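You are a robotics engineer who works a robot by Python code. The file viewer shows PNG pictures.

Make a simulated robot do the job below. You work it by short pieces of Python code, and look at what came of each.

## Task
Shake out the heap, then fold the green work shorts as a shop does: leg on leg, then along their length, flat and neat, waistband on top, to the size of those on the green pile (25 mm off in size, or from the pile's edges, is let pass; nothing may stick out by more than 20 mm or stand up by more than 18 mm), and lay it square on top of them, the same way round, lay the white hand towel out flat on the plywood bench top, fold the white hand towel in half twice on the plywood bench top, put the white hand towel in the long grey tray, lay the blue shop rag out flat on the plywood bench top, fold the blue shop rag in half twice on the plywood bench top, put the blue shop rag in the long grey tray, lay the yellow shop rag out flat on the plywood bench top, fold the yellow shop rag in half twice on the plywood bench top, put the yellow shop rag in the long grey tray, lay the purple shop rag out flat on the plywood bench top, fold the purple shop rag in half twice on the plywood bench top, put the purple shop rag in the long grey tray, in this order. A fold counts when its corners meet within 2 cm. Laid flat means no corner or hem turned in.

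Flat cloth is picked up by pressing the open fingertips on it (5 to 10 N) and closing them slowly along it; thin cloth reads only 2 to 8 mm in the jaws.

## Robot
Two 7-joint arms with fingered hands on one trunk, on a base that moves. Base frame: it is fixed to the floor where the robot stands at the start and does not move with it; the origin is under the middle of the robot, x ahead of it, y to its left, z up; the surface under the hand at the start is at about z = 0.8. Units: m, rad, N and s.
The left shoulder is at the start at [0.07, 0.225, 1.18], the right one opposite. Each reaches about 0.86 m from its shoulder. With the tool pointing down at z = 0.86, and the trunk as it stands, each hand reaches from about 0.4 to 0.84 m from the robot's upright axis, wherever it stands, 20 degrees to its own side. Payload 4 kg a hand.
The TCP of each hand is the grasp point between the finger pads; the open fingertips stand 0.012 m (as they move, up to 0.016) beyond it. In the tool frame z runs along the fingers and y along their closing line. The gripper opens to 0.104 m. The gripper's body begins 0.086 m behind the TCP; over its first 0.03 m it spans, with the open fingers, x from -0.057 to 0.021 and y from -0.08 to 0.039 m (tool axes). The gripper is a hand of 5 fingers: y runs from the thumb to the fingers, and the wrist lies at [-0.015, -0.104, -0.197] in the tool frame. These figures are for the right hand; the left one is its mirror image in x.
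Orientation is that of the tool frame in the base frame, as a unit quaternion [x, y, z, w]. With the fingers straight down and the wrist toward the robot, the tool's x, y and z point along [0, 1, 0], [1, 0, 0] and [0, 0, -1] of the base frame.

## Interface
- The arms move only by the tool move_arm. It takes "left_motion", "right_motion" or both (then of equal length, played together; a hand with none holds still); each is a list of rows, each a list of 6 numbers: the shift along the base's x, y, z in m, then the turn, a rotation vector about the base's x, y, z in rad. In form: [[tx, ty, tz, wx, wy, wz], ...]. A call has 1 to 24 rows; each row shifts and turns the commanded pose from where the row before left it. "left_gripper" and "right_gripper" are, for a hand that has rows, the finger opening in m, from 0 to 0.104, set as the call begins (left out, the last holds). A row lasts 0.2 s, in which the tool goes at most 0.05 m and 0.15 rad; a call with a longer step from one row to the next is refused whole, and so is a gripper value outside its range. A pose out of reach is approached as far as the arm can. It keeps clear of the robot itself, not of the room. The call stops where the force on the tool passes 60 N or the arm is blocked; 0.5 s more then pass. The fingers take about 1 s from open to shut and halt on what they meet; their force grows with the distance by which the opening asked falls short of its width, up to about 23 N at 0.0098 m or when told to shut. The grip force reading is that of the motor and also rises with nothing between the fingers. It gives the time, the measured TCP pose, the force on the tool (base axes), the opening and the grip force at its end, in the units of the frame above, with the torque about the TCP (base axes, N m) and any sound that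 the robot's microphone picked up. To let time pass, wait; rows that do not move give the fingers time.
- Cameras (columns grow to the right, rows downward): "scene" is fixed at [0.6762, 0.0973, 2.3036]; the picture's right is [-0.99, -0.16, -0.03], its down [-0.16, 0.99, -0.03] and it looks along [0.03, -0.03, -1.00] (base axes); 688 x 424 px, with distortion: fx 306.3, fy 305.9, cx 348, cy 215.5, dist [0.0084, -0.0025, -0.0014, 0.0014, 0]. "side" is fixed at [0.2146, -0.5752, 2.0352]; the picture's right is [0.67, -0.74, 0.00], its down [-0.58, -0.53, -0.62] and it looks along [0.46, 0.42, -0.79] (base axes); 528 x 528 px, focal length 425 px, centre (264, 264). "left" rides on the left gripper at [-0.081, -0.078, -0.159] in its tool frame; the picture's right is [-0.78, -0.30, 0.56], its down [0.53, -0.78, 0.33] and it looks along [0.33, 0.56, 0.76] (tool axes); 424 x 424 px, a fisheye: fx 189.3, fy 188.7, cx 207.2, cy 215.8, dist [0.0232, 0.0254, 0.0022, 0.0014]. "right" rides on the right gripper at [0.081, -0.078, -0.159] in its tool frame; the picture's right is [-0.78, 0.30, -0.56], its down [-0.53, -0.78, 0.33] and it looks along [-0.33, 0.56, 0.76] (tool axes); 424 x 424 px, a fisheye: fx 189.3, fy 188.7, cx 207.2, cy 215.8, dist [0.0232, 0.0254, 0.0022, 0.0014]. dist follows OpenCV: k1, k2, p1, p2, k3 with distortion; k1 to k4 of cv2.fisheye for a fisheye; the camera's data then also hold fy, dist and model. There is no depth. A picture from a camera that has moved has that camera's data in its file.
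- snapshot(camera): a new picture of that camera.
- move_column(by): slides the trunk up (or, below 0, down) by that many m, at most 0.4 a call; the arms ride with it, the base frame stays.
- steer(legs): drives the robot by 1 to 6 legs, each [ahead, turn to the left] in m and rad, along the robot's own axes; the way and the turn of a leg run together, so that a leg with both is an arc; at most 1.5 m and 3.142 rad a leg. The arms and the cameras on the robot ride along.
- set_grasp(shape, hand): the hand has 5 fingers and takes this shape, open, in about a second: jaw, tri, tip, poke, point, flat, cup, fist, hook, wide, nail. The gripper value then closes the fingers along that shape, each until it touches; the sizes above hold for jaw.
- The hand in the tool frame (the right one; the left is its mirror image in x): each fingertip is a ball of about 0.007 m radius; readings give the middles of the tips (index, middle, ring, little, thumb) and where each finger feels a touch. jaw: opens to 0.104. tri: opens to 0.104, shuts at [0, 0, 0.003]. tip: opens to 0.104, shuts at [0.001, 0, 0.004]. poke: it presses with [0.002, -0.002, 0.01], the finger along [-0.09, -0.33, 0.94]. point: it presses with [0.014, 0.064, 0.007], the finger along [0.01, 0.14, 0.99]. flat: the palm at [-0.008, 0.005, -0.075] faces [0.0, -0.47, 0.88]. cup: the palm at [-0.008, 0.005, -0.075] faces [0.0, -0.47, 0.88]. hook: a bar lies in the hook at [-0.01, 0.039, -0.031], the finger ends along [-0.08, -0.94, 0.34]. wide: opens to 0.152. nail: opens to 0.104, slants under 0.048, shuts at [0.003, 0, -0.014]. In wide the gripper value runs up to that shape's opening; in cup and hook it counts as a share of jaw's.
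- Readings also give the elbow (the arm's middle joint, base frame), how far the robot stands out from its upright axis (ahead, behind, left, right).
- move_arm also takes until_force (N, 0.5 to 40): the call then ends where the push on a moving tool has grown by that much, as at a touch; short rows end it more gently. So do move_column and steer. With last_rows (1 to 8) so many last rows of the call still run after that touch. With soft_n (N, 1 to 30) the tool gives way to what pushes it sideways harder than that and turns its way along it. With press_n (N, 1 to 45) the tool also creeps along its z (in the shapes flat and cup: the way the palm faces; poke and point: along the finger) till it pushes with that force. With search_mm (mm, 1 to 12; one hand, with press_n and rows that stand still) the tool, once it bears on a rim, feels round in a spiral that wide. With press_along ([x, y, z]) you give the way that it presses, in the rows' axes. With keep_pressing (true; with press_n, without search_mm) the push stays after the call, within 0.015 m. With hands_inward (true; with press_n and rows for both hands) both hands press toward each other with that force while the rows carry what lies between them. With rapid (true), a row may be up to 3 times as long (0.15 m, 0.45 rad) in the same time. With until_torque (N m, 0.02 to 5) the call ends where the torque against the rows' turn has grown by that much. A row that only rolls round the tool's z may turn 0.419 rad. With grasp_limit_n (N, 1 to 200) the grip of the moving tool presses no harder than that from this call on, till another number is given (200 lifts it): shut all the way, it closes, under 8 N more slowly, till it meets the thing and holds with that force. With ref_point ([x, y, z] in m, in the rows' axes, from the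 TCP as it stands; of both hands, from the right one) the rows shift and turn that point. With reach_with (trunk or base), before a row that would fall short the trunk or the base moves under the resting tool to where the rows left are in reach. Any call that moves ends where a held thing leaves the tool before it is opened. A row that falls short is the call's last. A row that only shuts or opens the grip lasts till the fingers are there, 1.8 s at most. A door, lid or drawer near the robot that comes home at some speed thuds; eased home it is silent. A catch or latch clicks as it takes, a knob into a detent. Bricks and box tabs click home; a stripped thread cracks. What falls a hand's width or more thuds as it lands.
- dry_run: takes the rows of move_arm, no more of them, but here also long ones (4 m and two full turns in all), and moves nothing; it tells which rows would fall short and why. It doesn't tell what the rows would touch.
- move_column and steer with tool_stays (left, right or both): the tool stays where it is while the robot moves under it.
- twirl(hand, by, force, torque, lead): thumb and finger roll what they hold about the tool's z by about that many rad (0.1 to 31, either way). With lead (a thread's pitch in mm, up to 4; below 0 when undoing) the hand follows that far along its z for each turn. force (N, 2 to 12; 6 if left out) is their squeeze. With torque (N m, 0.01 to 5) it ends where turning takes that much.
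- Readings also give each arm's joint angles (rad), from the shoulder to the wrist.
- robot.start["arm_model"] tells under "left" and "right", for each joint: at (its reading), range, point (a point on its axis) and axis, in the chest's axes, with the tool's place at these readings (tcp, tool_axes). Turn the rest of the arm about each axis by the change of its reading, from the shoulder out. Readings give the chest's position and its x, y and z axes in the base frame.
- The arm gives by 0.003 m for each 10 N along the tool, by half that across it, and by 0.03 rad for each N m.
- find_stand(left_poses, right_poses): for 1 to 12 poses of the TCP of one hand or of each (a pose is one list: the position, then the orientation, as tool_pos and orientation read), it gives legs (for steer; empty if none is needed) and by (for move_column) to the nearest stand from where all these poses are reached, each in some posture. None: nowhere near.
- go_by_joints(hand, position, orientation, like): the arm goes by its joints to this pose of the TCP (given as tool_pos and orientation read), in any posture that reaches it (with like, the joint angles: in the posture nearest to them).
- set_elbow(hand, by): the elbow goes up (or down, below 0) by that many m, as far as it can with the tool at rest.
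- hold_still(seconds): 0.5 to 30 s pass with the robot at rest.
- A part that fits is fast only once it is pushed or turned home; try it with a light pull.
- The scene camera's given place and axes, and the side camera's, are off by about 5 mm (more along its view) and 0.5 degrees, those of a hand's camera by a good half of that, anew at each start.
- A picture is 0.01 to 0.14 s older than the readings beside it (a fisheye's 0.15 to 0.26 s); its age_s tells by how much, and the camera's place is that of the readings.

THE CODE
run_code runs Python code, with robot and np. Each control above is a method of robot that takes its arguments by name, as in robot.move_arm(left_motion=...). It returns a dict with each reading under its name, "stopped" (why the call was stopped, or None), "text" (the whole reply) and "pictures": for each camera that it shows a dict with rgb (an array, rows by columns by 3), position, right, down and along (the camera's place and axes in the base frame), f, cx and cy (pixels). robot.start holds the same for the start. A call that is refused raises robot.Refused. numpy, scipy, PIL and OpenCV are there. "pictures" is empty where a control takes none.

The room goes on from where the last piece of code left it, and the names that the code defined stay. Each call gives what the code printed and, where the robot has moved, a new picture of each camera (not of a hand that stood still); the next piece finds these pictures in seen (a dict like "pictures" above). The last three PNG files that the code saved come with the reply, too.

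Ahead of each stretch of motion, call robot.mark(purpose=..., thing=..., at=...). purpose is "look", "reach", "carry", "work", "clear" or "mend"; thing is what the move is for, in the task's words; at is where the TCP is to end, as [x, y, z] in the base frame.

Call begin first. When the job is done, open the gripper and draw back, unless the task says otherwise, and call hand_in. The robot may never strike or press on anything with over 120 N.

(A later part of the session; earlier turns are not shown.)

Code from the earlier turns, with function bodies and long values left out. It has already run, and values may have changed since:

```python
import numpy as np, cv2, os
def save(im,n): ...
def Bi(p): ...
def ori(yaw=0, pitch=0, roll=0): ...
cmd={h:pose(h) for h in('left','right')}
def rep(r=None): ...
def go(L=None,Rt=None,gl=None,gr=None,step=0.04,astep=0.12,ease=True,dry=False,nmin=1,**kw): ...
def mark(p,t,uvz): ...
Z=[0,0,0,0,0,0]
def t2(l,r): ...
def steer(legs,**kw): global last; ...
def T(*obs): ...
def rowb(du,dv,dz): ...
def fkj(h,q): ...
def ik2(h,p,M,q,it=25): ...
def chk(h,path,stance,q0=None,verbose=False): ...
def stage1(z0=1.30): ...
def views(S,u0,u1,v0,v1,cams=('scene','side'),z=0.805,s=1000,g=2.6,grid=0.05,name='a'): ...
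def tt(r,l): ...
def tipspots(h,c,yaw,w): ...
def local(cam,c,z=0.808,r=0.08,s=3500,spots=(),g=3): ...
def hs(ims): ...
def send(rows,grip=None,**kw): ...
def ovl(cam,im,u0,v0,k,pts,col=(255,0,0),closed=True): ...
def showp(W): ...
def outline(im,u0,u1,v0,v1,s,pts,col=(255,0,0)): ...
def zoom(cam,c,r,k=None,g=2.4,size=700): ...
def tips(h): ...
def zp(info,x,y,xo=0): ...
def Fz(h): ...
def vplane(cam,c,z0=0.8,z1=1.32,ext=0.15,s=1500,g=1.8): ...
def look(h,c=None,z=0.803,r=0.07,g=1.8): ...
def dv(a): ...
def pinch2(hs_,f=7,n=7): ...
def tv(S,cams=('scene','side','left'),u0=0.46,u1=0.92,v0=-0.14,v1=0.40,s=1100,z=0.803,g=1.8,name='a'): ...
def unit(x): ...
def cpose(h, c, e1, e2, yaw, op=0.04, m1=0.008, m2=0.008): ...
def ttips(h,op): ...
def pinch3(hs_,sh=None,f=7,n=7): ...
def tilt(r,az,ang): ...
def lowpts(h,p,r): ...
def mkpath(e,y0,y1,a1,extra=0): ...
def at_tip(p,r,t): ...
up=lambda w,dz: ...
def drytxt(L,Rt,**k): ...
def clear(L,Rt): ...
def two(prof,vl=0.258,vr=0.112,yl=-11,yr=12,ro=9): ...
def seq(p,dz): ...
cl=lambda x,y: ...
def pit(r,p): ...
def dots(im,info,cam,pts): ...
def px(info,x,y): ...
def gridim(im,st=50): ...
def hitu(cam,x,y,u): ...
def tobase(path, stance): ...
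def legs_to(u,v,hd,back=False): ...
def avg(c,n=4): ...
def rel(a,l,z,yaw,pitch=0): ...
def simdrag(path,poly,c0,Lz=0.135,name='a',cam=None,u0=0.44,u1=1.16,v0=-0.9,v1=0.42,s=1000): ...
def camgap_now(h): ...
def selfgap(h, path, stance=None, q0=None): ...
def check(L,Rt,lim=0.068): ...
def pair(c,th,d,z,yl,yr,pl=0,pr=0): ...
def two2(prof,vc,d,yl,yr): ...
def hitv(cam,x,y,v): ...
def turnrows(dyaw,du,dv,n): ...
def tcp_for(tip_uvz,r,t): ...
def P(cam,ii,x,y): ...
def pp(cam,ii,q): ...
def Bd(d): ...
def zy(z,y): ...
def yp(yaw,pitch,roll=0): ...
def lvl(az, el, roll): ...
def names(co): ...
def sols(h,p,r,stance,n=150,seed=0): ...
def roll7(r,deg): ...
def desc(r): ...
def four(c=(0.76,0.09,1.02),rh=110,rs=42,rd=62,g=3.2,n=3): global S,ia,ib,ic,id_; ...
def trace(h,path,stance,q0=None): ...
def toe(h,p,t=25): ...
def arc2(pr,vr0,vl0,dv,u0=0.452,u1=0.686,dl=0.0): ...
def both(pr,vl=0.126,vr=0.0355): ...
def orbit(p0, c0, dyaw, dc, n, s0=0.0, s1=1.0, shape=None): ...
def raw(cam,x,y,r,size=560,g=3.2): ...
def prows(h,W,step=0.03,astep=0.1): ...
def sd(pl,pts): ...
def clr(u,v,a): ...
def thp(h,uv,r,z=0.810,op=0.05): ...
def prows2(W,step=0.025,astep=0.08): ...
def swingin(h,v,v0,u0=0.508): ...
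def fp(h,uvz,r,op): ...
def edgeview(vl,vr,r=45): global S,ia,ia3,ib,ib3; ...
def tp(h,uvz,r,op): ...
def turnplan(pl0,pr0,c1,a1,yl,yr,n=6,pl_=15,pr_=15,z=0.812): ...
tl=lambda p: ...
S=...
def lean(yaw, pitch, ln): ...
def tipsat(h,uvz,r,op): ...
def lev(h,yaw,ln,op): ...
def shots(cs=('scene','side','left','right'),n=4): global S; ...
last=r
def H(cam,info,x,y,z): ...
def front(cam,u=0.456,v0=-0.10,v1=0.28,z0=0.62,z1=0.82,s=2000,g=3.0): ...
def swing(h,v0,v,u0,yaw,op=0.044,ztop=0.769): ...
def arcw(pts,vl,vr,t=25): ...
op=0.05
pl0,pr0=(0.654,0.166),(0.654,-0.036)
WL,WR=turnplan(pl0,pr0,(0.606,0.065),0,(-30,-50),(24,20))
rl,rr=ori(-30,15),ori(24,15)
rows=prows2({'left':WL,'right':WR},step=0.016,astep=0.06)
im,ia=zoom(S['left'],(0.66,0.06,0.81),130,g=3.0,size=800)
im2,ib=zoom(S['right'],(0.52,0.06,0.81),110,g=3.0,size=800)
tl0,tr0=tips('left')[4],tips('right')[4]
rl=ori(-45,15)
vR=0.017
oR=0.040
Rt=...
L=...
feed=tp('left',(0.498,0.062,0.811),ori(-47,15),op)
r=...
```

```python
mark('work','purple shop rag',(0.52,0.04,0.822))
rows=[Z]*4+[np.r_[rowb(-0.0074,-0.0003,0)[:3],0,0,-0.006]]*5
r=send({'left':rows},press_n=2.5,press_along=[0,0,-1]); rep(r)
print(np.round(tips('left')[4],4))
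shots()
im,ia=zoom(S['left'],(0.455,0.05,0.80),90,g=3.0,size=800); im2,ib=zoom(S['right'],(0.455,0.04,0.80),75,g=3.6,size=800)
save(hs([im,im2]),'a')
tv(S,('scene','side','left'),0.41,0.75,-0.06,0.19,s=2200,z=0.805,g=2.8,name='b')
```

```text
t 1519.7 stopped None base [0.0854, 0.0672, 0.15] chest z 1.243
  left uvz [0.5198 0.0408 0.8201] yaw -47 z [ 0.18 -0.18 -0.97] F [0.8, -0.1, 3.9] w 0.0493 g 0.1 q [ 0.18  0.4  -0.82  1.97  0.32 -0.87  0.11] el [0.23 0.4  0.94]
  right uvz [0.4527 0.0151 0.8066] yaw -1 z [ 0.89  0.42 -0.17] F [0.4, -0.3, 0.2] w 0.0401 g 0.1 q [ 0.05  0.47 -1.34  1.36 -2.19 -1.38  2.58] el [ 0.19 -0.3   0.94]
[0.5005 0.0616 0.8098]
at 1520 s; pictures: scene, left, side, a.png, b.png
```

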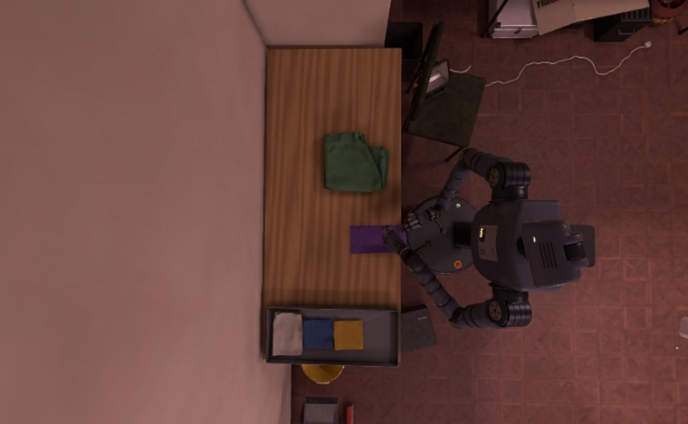

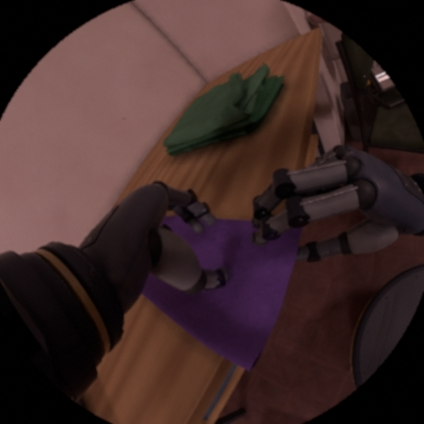

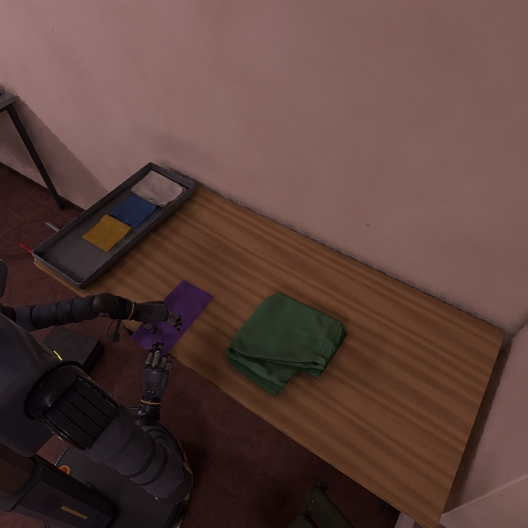

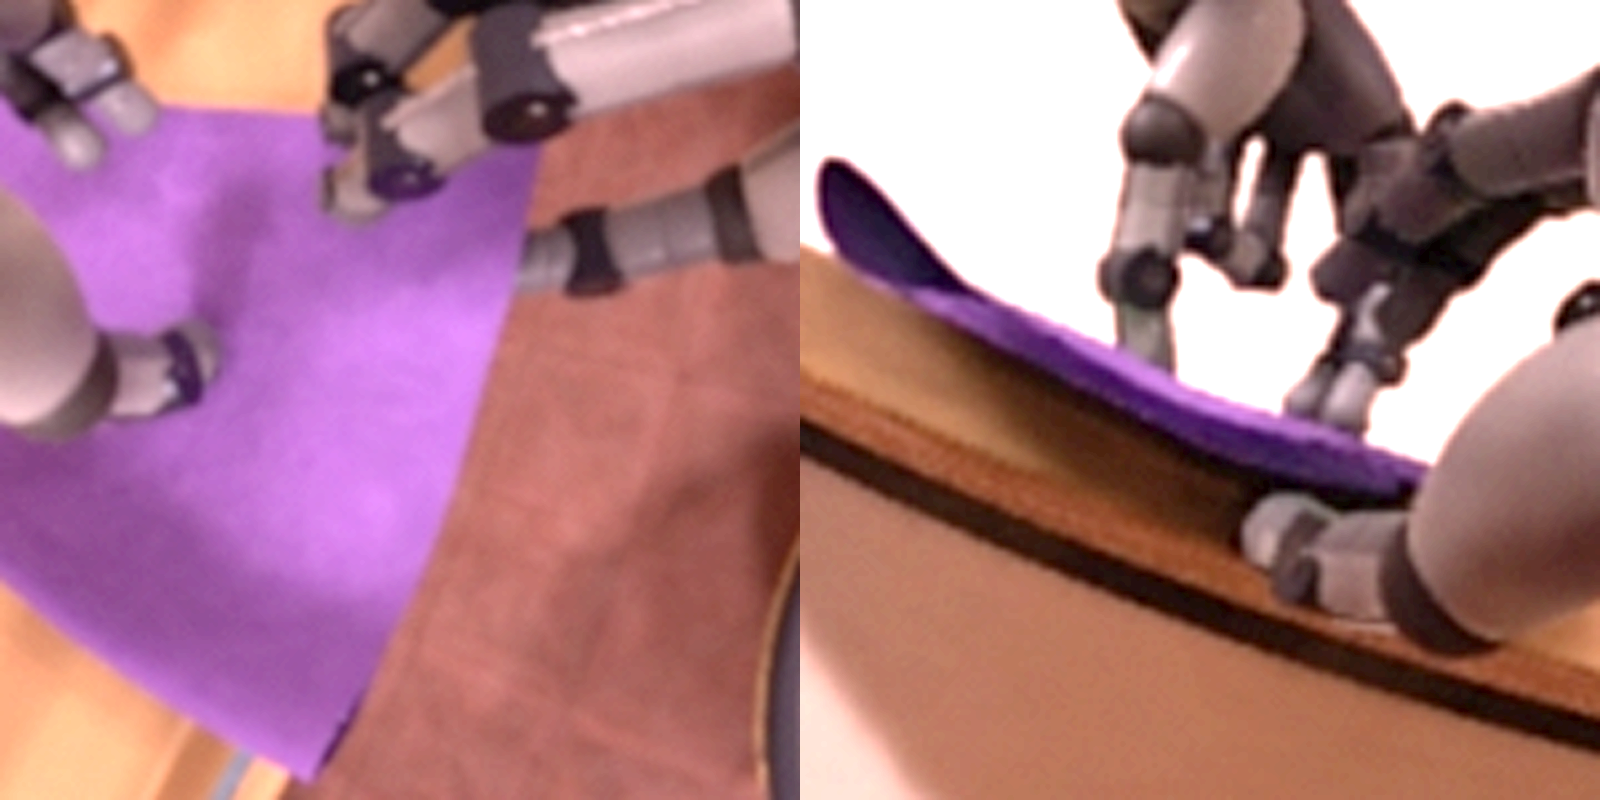

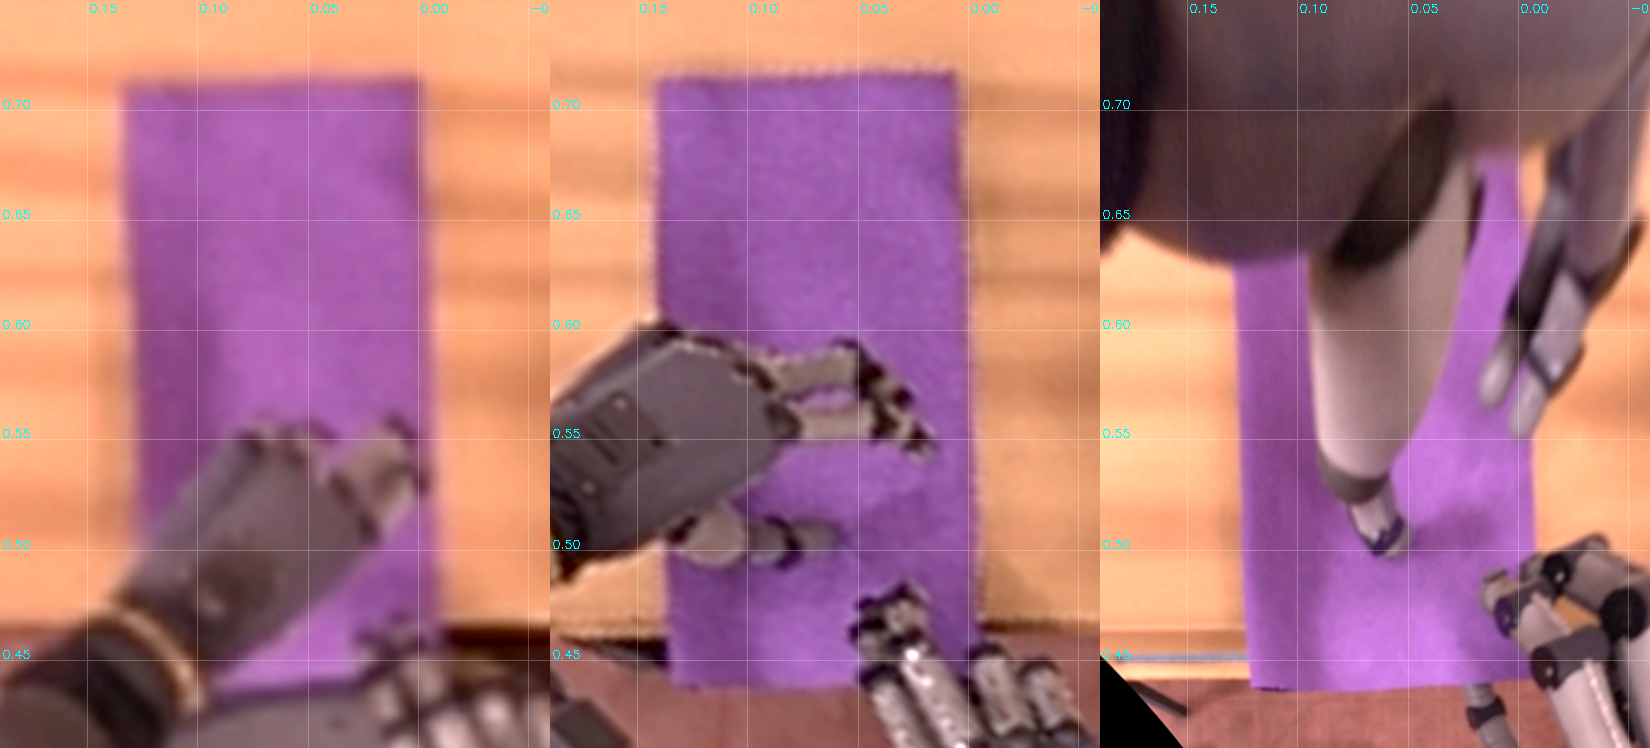

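```python
mark('reach','purple shop rag',(0.4535,0.015,0.811))
r=send({'right':[rowb(0,0,0.001)]*4+[Z]*5},{'right':0.0},grasp_limit_n=8); rep(r)
print(np.round(tips('right')[[0,1,4]],4).tolist())
tl0=tips('left')[4]; vL=0.107; oL=0.052
L=[tp('left',(tl0[0],tl0[1]+0.003,0.835),ori(-45,15),op),tp('left',(0.465,0.105,0.858),toe('left',32,28),oL),tp('left',(0.418,0.115,0.83),toe('left',58),oL),tp('left',(0.42,0.11,0.785),toe('left',75),oL),tp('left',(0.4505,vL,0.778),toe('left',79),oL)]
hold=(tuple(Bi(cmd['right'][0])),cmd['right'][1])
print(check(L,[hold]*5))
```

```text
t 1522.0 stopped None base [0.0854, 0.0672, 0.15] chest z 1.243
  left uvz [0.5193 0.0405 0.8206] yaw -47 z [ 0.18 -0.18 -0.97] F [1.8, -1.0, 4.9] w 0.051 g 0.1 q [ 0.18  0.4  -0.82  1.97  0.32 -0.87  0.11] el [0.23 0.4  0.94]
  right uvz [0.4521 0.0152 0.8106] yaw -0 z [ 0.89  0.43 -0.17] F [0.5, -0.5, 0.3] w 0.0 g 7.6 q [ 0.05  0.48 -1.34  1.38 -2.18 -1.37  2.57] el [ 0.18 -0.31  0.94]
[[0.4524, 0.0251, 0.812], [0.4603, 0.0107, 0.8136], [0.4531, 0.0173, 0.7993]]
every row is in reach | left cam/forearm [0.107, 0.107, 0.107, 0.107, 0.107] | right cam/forearm [0.107, 0.107, 0.107, 0.107, 0.107] | hands 0.034
True
at 1522 s; pictures: scene, right, side
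```

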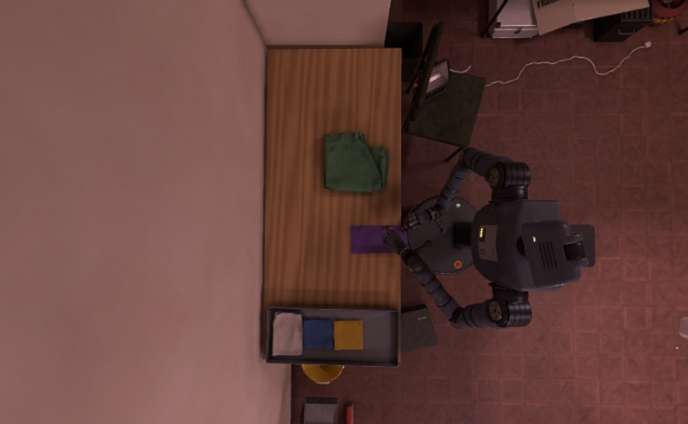

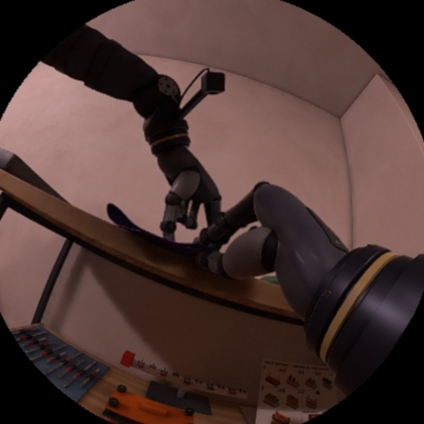

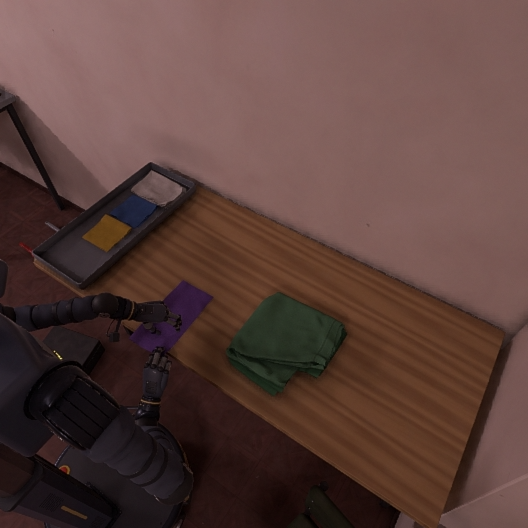

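```python
mark('reach','purple shop rag',(0.455,vL,0.81))
r=go(L,None,gl=oL,step=0.025,astep=0.11); rep(r)
print(np.round(tips('left')[[0,1,4]],4).tolist())
shots()
im,ia=zoom(S['left'],(0.455,0.09,0.80),70,g=3.6,size=700); im2,ib=zoom(S['right'],(0.455,0.08,0.80),70,g=3.6,size=700); im3,ic=zoom(S['side'],(0.455,0.08,0.80),26,g=3.0,size=700)
save(hs([im,im2,im3]),'a')
```

```text
t 1526.1 stopped None base [0.0854, 0.0672, 0.15] chest z 1.2427
  left uvz [0.4531 0.1063 0.8089] yaw -0 z [ 0.89 -0.42 -0.18] F [0.6, -0.1, 1.2] w 0.0528 g 0.1 q [-0.43  0.09 -0.36  1.38 -0.07  1.09  0.07] el [0.04 0.3  0.94]
  right uvz [0.4522 0.0155 0.8111] yaw -0 z [ 0.89  0.43 -0.18] F [-0.6, 0.4, 0.2] w 0.0 g 8.3 q [ 0.05  0.48 -1.34  1.38 -2.18 -1.37  2.57] el [ 0.18 -0.3   0.94]
[[0.4591, 0.0967, 0.8414], [0.4657, 0.1118, 0.8396], [0.449, 0.1053, 0.775]]
at 1526 s; pictures: scene, left, side
```

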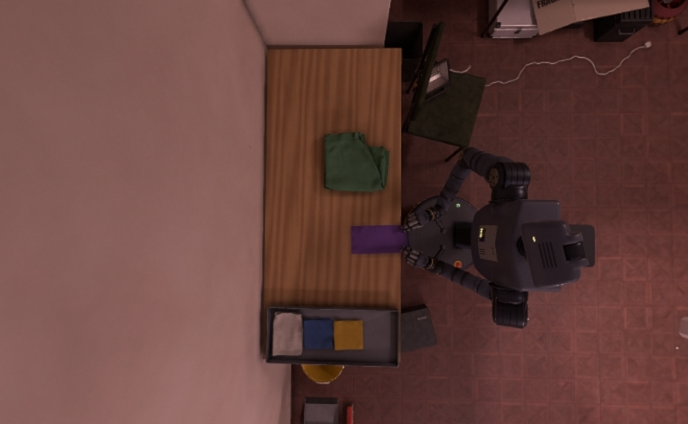

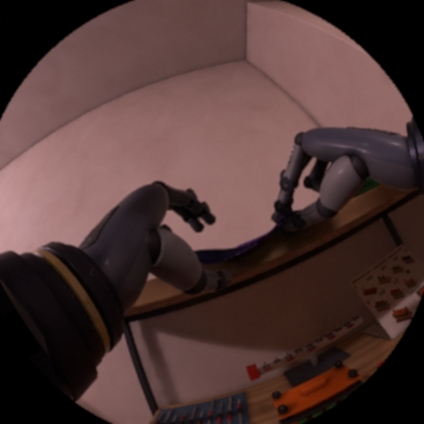

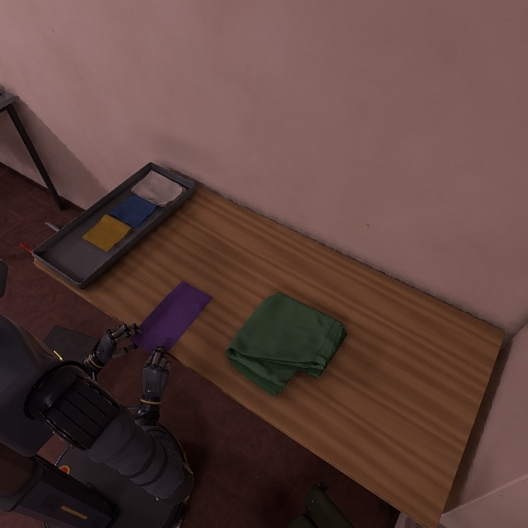

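```python
shots()
im,ia=zoom(S['left'],(0.455,0.09,0.80),70,g=3.6,size=640); im2,ib=zoom(S['right'],(0.455,0.08,0.80),70,g=3.6,size=640); im3,ic=zoom(S['side'],(0.455,0.08,0.80),26,g=3.0,size=640)
save(hs([im,im2,im3]),'b')
```

```text
at 1526 s; pictures: b.png
```

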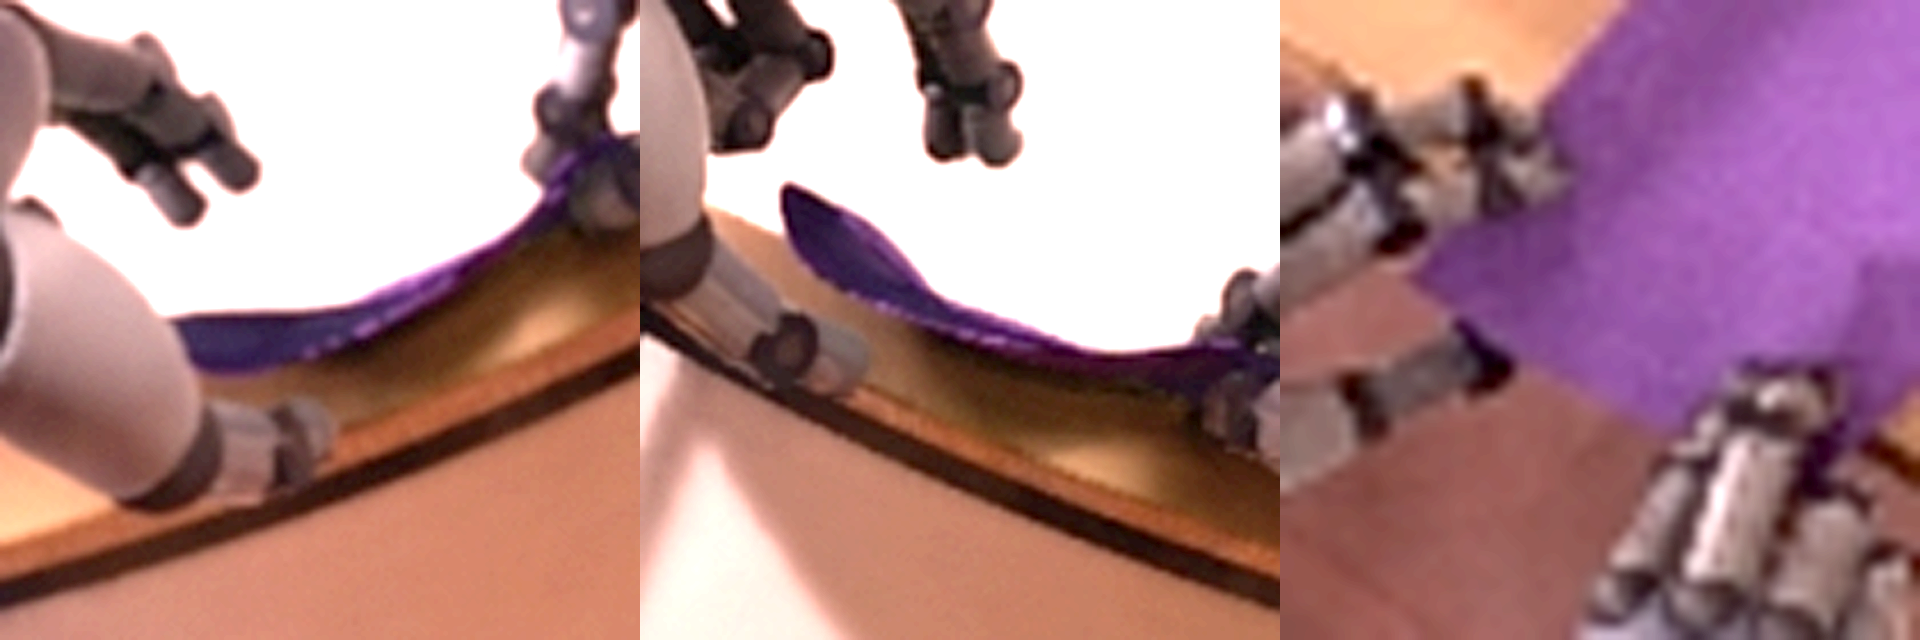

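```python
rows=[rowb(0,0.0003,0.0005)]*3+[Z]*7
r=send({'left':rows},{'left':0.0},grasp_limit_n=8); rep(r)
print(np.round(tips('left')[[0,1,4]],4).tolist())
shots()
tv(S,('scene','side'),0.41,0.75,-0.06,0.19,s=2400,z=0.805,g=2.8,name='b')
im,ia=zoom(S['left'],(0.455,0.06,0.805),70,g=3.6,size=700); im2,ib=zoom(S['right'],(0.455,0.06,0.805),70,g=3.6,size=700)
save(hs([im,im2]),'a')
```

```text
t 1529.6 stopped None base [0.0854, 0.0672, 0.15] chest z 1.2433
  left uvz [0.454  0.1081 0.8112] yaw 0 z [ 0.89 -0.42 -0.18] F [-0.2, 0.1, 0.2] w 0.0 g 3.5 q [-0.42  0.12 -0.4   1.39 -0.    1.08  0.03] el [0.05 0.31 0.94]
  right uvz [0.4522 0.0155 0.8111] yaw -0 z [ 0.89  0.43 -0.18] F [0.5, -1.0, 0.1] w 0.0 g 8.0 q [ 0.05  0.48 -1.34  1.38 -2.18 -1.37  2.57] el [ 0.18 -0.3   0.94]
[[0.4542, 0.0968, 0.814], [0.4627, 0.1133, 0.8147], [0.4556, 0.1061, 0.8011]]
at 1531 s; pictures: scene, left, side, b.png, a.png
```

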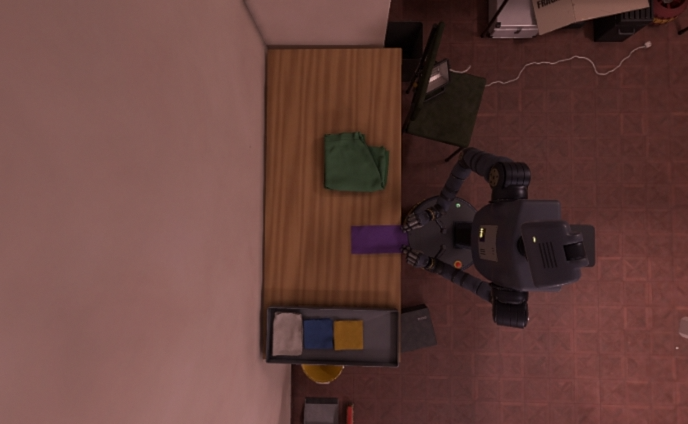

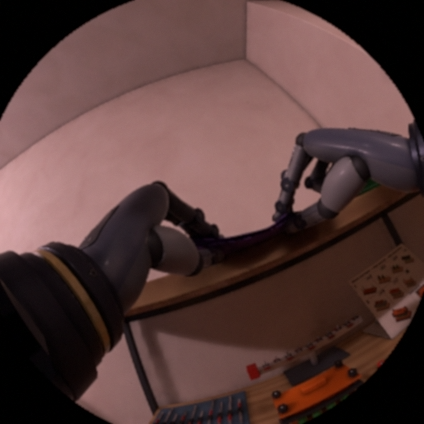

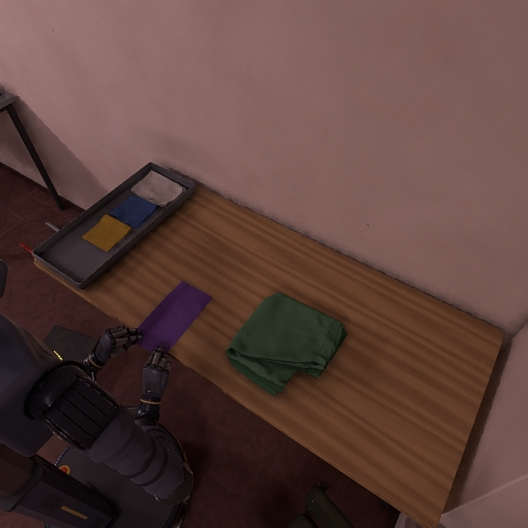

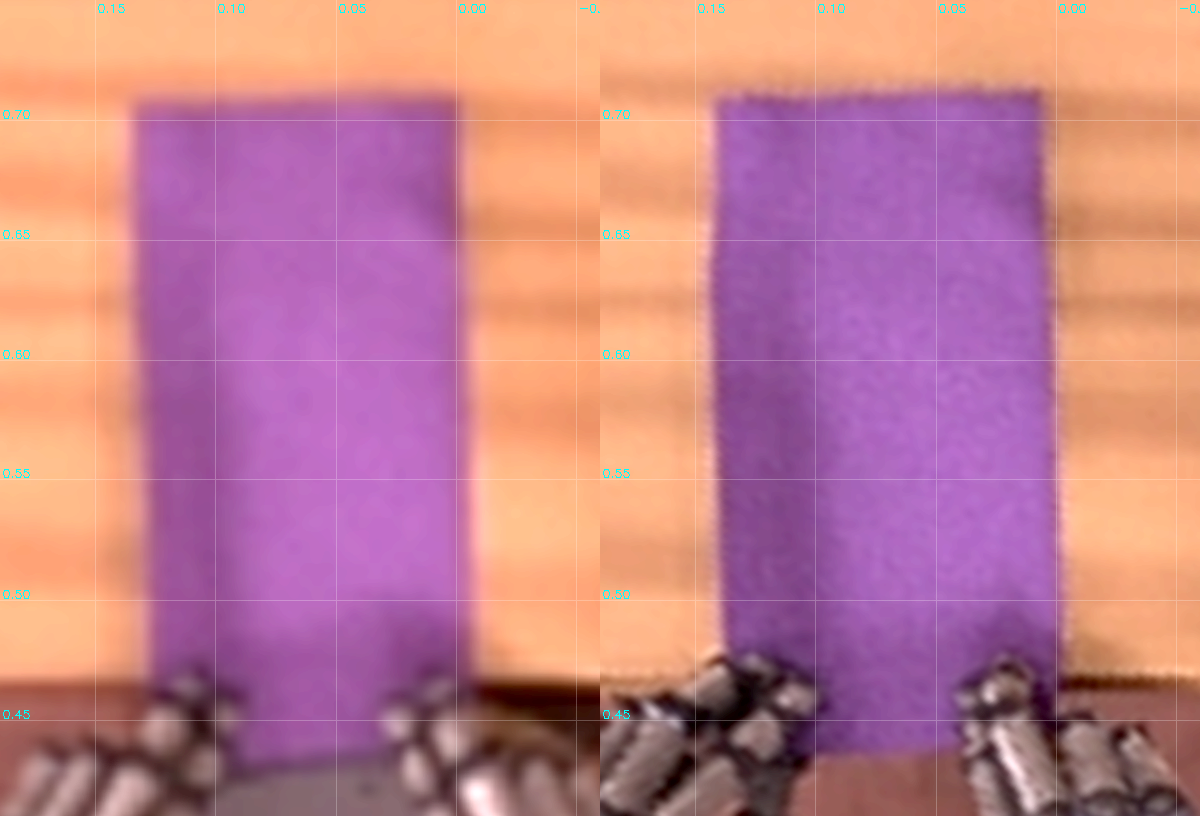

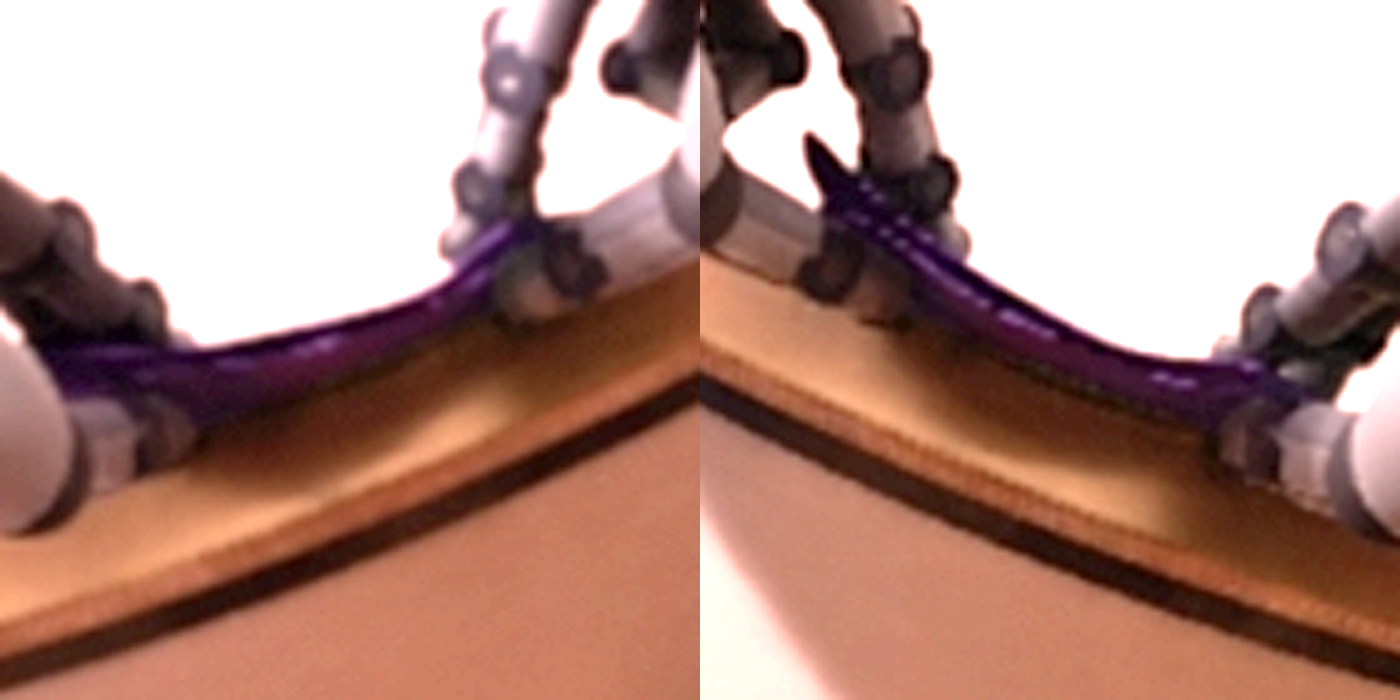

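```python
pts=[(0.455,0.832,70),(0.476,0.870,51),(0.52,0.904,25),(0.572,0.917,0),(0.622,0.904,-20),(0.655,0.876,-34),(0.670,0.853,-41)]
f=np.linspace(0,1,7)
L=[((u-0.005*a,0.108+0.005*a,z-0.003*np.sin(np.pi*a)),toe('left',p)) for (u,z,p),a in zip(pts,f)]
Rt=[((u+0.004*a,0.0155+0.005*a,z),toe('right',p)) for (u,z,p),a in zip(pts,f)]
ep=[(0,0.831,-46),(0.018,0.834,-42),(0.04,0.846,-32)]
E=[((0.677+du,0.113,z),toe('left',p)) for du,z,p in ep]; ER=[((0.688+du,0.0205,z),toe('right',p)) for du,z,p in ep]
ok=check(L+E,Rt+ER)
print(chk('right',Rt+ER,(0.094,0.054,0,1.243),q0=np.array(last['right_joint angles']),verbose=True))
```

```text
every row is in reach | left cam/forearm [0.107, 0.107, 0.107, 0.107, 0.107, 0.107, 0.107, 0.107, 0.107, 0.107] | right cam/forearm [0.107, 0.107, 0.107, 0.107, 0.107, 0.107, 0.107, 0.107, 0.107, 0.107] | hands 0.037
    right [0.46 0.02 0.83] e0.000/0.000 x0.47 m0.56 [ 0.03  0.57 -1.33  1.63 -2.02 -1.2   2.45] el [ 0.18 -0.33  0.96] wr [ 0.26 -0.08  0.79]
    right [0.48 0.02 0.87] e0.000/0.000 x0.37 m0.49 [-0.01  0.67 -1.19  2.02 -1.5  -0.89  2.09] el [ 0.17 -0.36  0.97] wr [ 0.28 -0.08  0.9 ]
    right [0.52 0.02 0.9 ] e0.000/0.000 x0.31 m0.25 [ 0.24  0.68 -1.07  2.26 -0.41 -1.    1.5 ] el [ 0.24 -0.37  0.99] wr [ 0.35 -0.08  1.02]
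    right [0.57 0.02 0.92] e0.000/0.000 x0.35 m0.42 [ 0.61  0.62 -0.99  2.1   0.42 -1.22  1.32] el [ 0.33 -0.35  1.02] wr [ 0.47 -0.08  1.09]
    right [0.62 0.02 0.9 ] e0.000/0.000 x0.45 m0.70 [ 0.81  0.49 -0.97  1.69  0.88 -1.31  1.14] el [ 0.39 -0.31  1.05] wr [ 0.59 -0.08  1.1 ]
    right [0.66 0.02 0.88] e0.000/0.000 x0.54 m0.64 [ 0.92  0.35 -0.98  1.27  1.1  -1.36  0.95] el [ 0.42 -0.27  1.06] wr [ 0.67 -0.08  1.08]
    right [0.67 0.02 0.85] e0.000/0.000 x0.58 m0.62 [ 0.98  0.23 -1.    0.97  1.18 -1.38  0.82] el [ 0.44 -0.23  1.07] wr [ 0.71 -0.08  1.05]
    right [0.69 0.02 0.83] e0.000/0.000 x0.62 m0.50 [ 1.05  0.1  -1.    0.61  1.24 -1.38  0.65] el [ 0.46 -0.19  1.09] wr [ 0.74 -0.08  1.03]
    right [0.71 0.02 0.83] e0.000/0.000 x0.62 m0.49 [ 1.07  0.09 -1.    0.59  1.22 -1.32  0.62] el [ 0.46 -0.18  1.09] wr [ 0.74 -0.08  1.03]
    right [0.73 0.02 0.85] e0.000/0.000 x0.61 m0.57 [ 1.04  0.17 -1.03  0.78  1.16 -1.21  0.69] el [ 0.45 -0.21  1.09] wr [ 0.73 -0.08  1.05]
e0.000/0.000 x0.47 m0.56 | e0.000/0.000 x0.37 m0.49 | e0.000/0.000 x0.31 m0.25 | e0.000/0.000 x0.35 m0.42 | e0.000/0.000 x0.45 m0.70 | e0.000/0.000 x0.54 m0.64 | e0.000/0.000 x0.58 m0.62 | e0.000/0.000 x0.62 m0.50 | e0.000/0.000 x0.62 m0.49 | e0.000/0.000 x0.61 m0.57
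at 1531 s; pictures: scene, side
```

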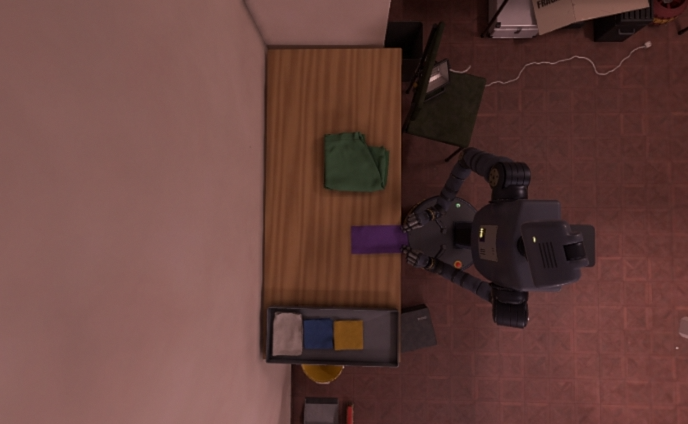

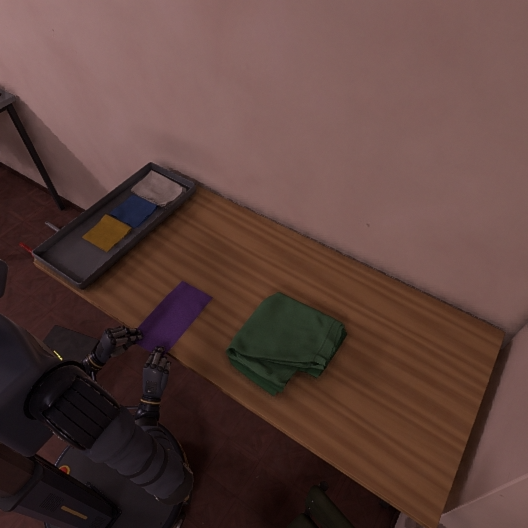

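```python
mark('work','purple shop rag',(0.677,0.113,0.831))
L=[((p[0],p[1]-0.0015*(0<i<6),p[2]),r_) for i,(p,r_) in enumerate(L)]
Rt=[((p[0],p[1]+0.0015*(0<i<6),p[2]),r_) for i,(p,r_) in enumerate(Rt)]
r=go(L,Rt,step=0.02,astep=0.09); rep(r)
shots()
tv(S,('scene','left','right'),0.54,0.76,-0.04,0.18,s=2800,z=0.805,g=2.8,name='b')
im,ia=zoom(S['left'],(0.66,0.07,0.82),85,g=3.0,size=700); im2,ib=zoom(S['right'],(0.66,0.07,0.82),85,g=3.0,size=700); im3,ic=zoom(S['side'],(0.64,0.07,0.82),40,g=3.0,size=700)
save(hs([im,im2,im3]),'a')
```

```text
t 1536.6 stopped None base [0.0854, 0.0672, 0.15] chest z 1.2415
  left uvz [0.6651 0.1132 0.8534] yaw -0 z [-0.6  -0.42 -0.68] F [0.2, -0.3, -0.1] w 0.0 g 3.3 q [ 0.81  0.15 -0.57  1.04  0.83 -1.59  0.69] el [0.41 0.32 1.03]
  right uvz [0.6725 0.0207 0.8516] yaw 0 z [-0.6   0.43 -0.68] F [-0.5, 0.8, 0.1] w 0.0 g 7.8 q [ 0.96  0.22 -0.93  0.97  1.13 -1.41  0.8 ] el [ 0.43 -0.23  1.06]
at 1537 s; pictures: scene, right, left, side, b.png
```

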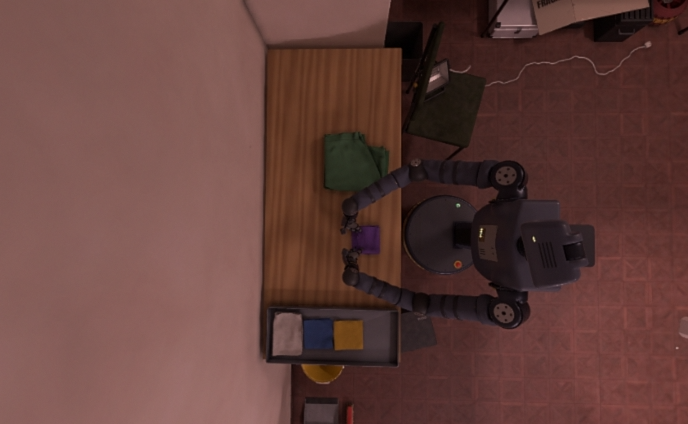

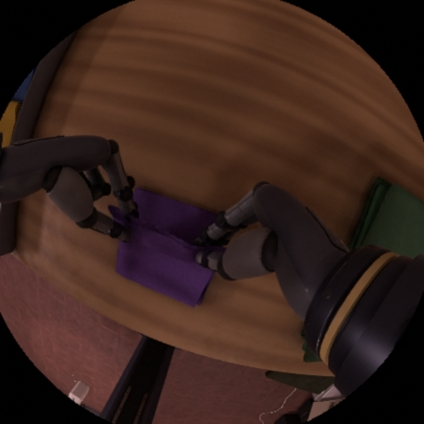

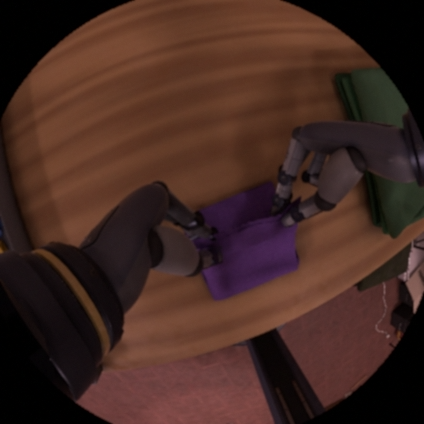

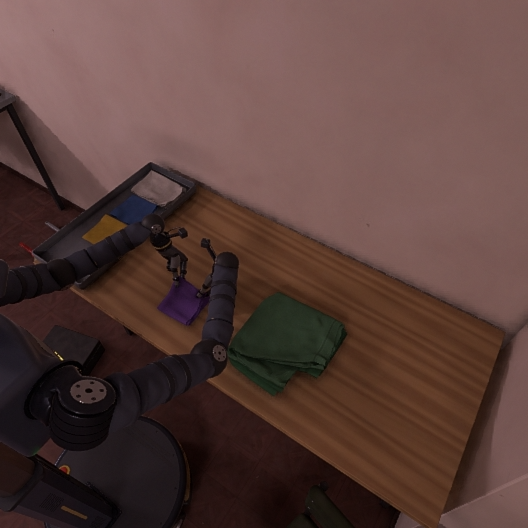

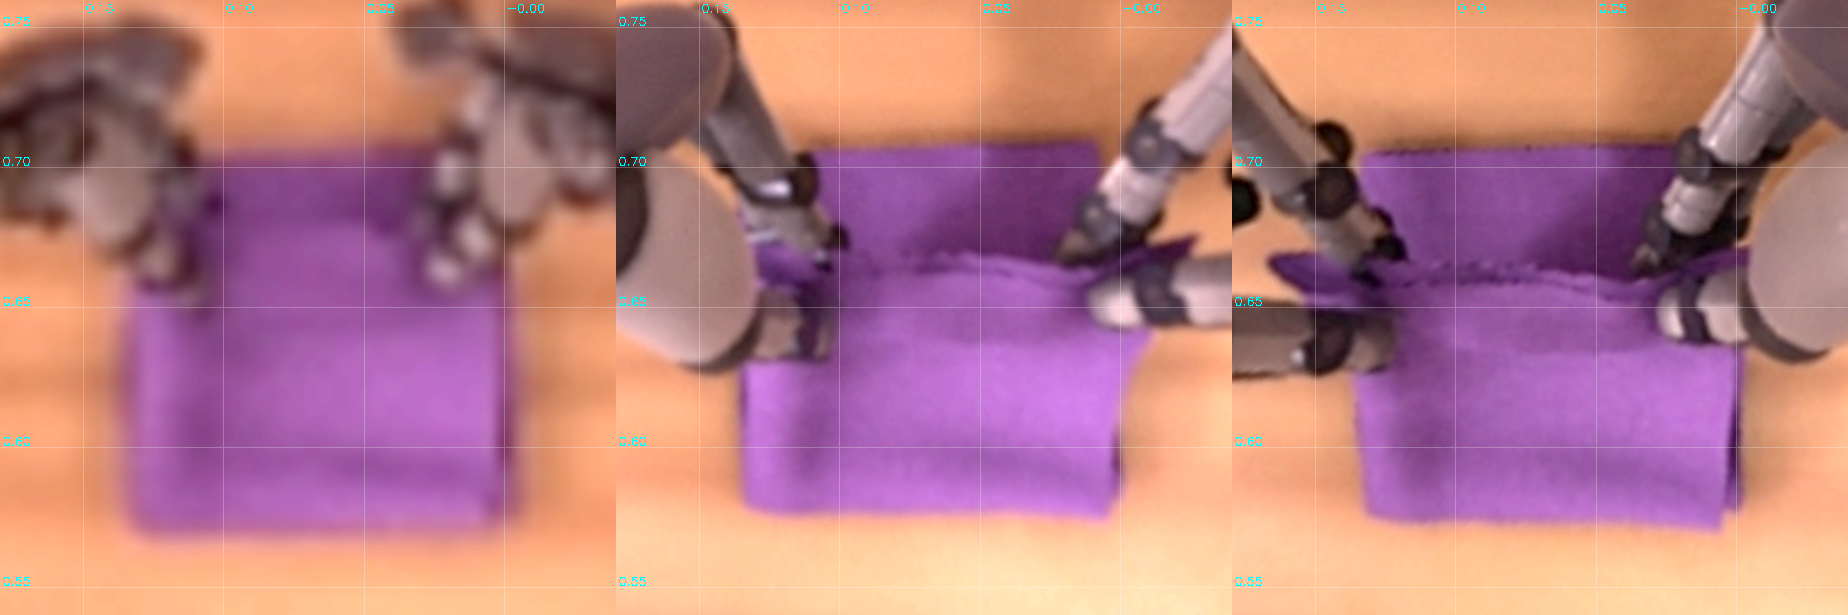

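```python
r=go([((0.677,0.113,0.831),toe('left',-46))],[((0.686,0.0205,0.831),toe('right',-46))],step=0.012,astep=0.06); rep(r)
shots()
tv(S,('scene','left','right'),0.54,0.76,-0.04,0.18,s=2800,z=0.807,g=2.8,name='b')
im,ia=zoom(S['left'],(0.66,0.07,0.82),85,g=3.0,size=640); im2,ib=zoom(S['right'],(0.66,0.07,0.82),85,g=3.0,size=640); im3,ic=zoom(S['side'],(0.64,0.07,0.82),40,g=3.0,size=640)
save(hs([im,im2,im3]),'a')
```

```text
t 1538.1 stopped None base [0.0854, 0.0672, 0.15] chest z 1.2415
  left uvz [0.6778 0.1129 0.8311] yaw -0 z [-0.65 -0.42 -0.63] F [-0.4, -0.5, -0.1] w 0.0 g 3.8 q [ 0.9   0.08 -0.57  0.76  0.85 -1.54  0.59] el [0.43 0.29 1.05]
  right uvz [0.685  0.0206 0.8301] yaw -0 z [-0.65  0.42 -0.63] F [0.4, 0.3, 0.9] w 0.0 g 8.2 q [ 1.02  0.1  -0.92  0.64  1.16 -1.4   0.65] el [ 0.45 -0.19  1.08]
at 1538 s; pictures: scene, right, left, side, b.png, a.png
```

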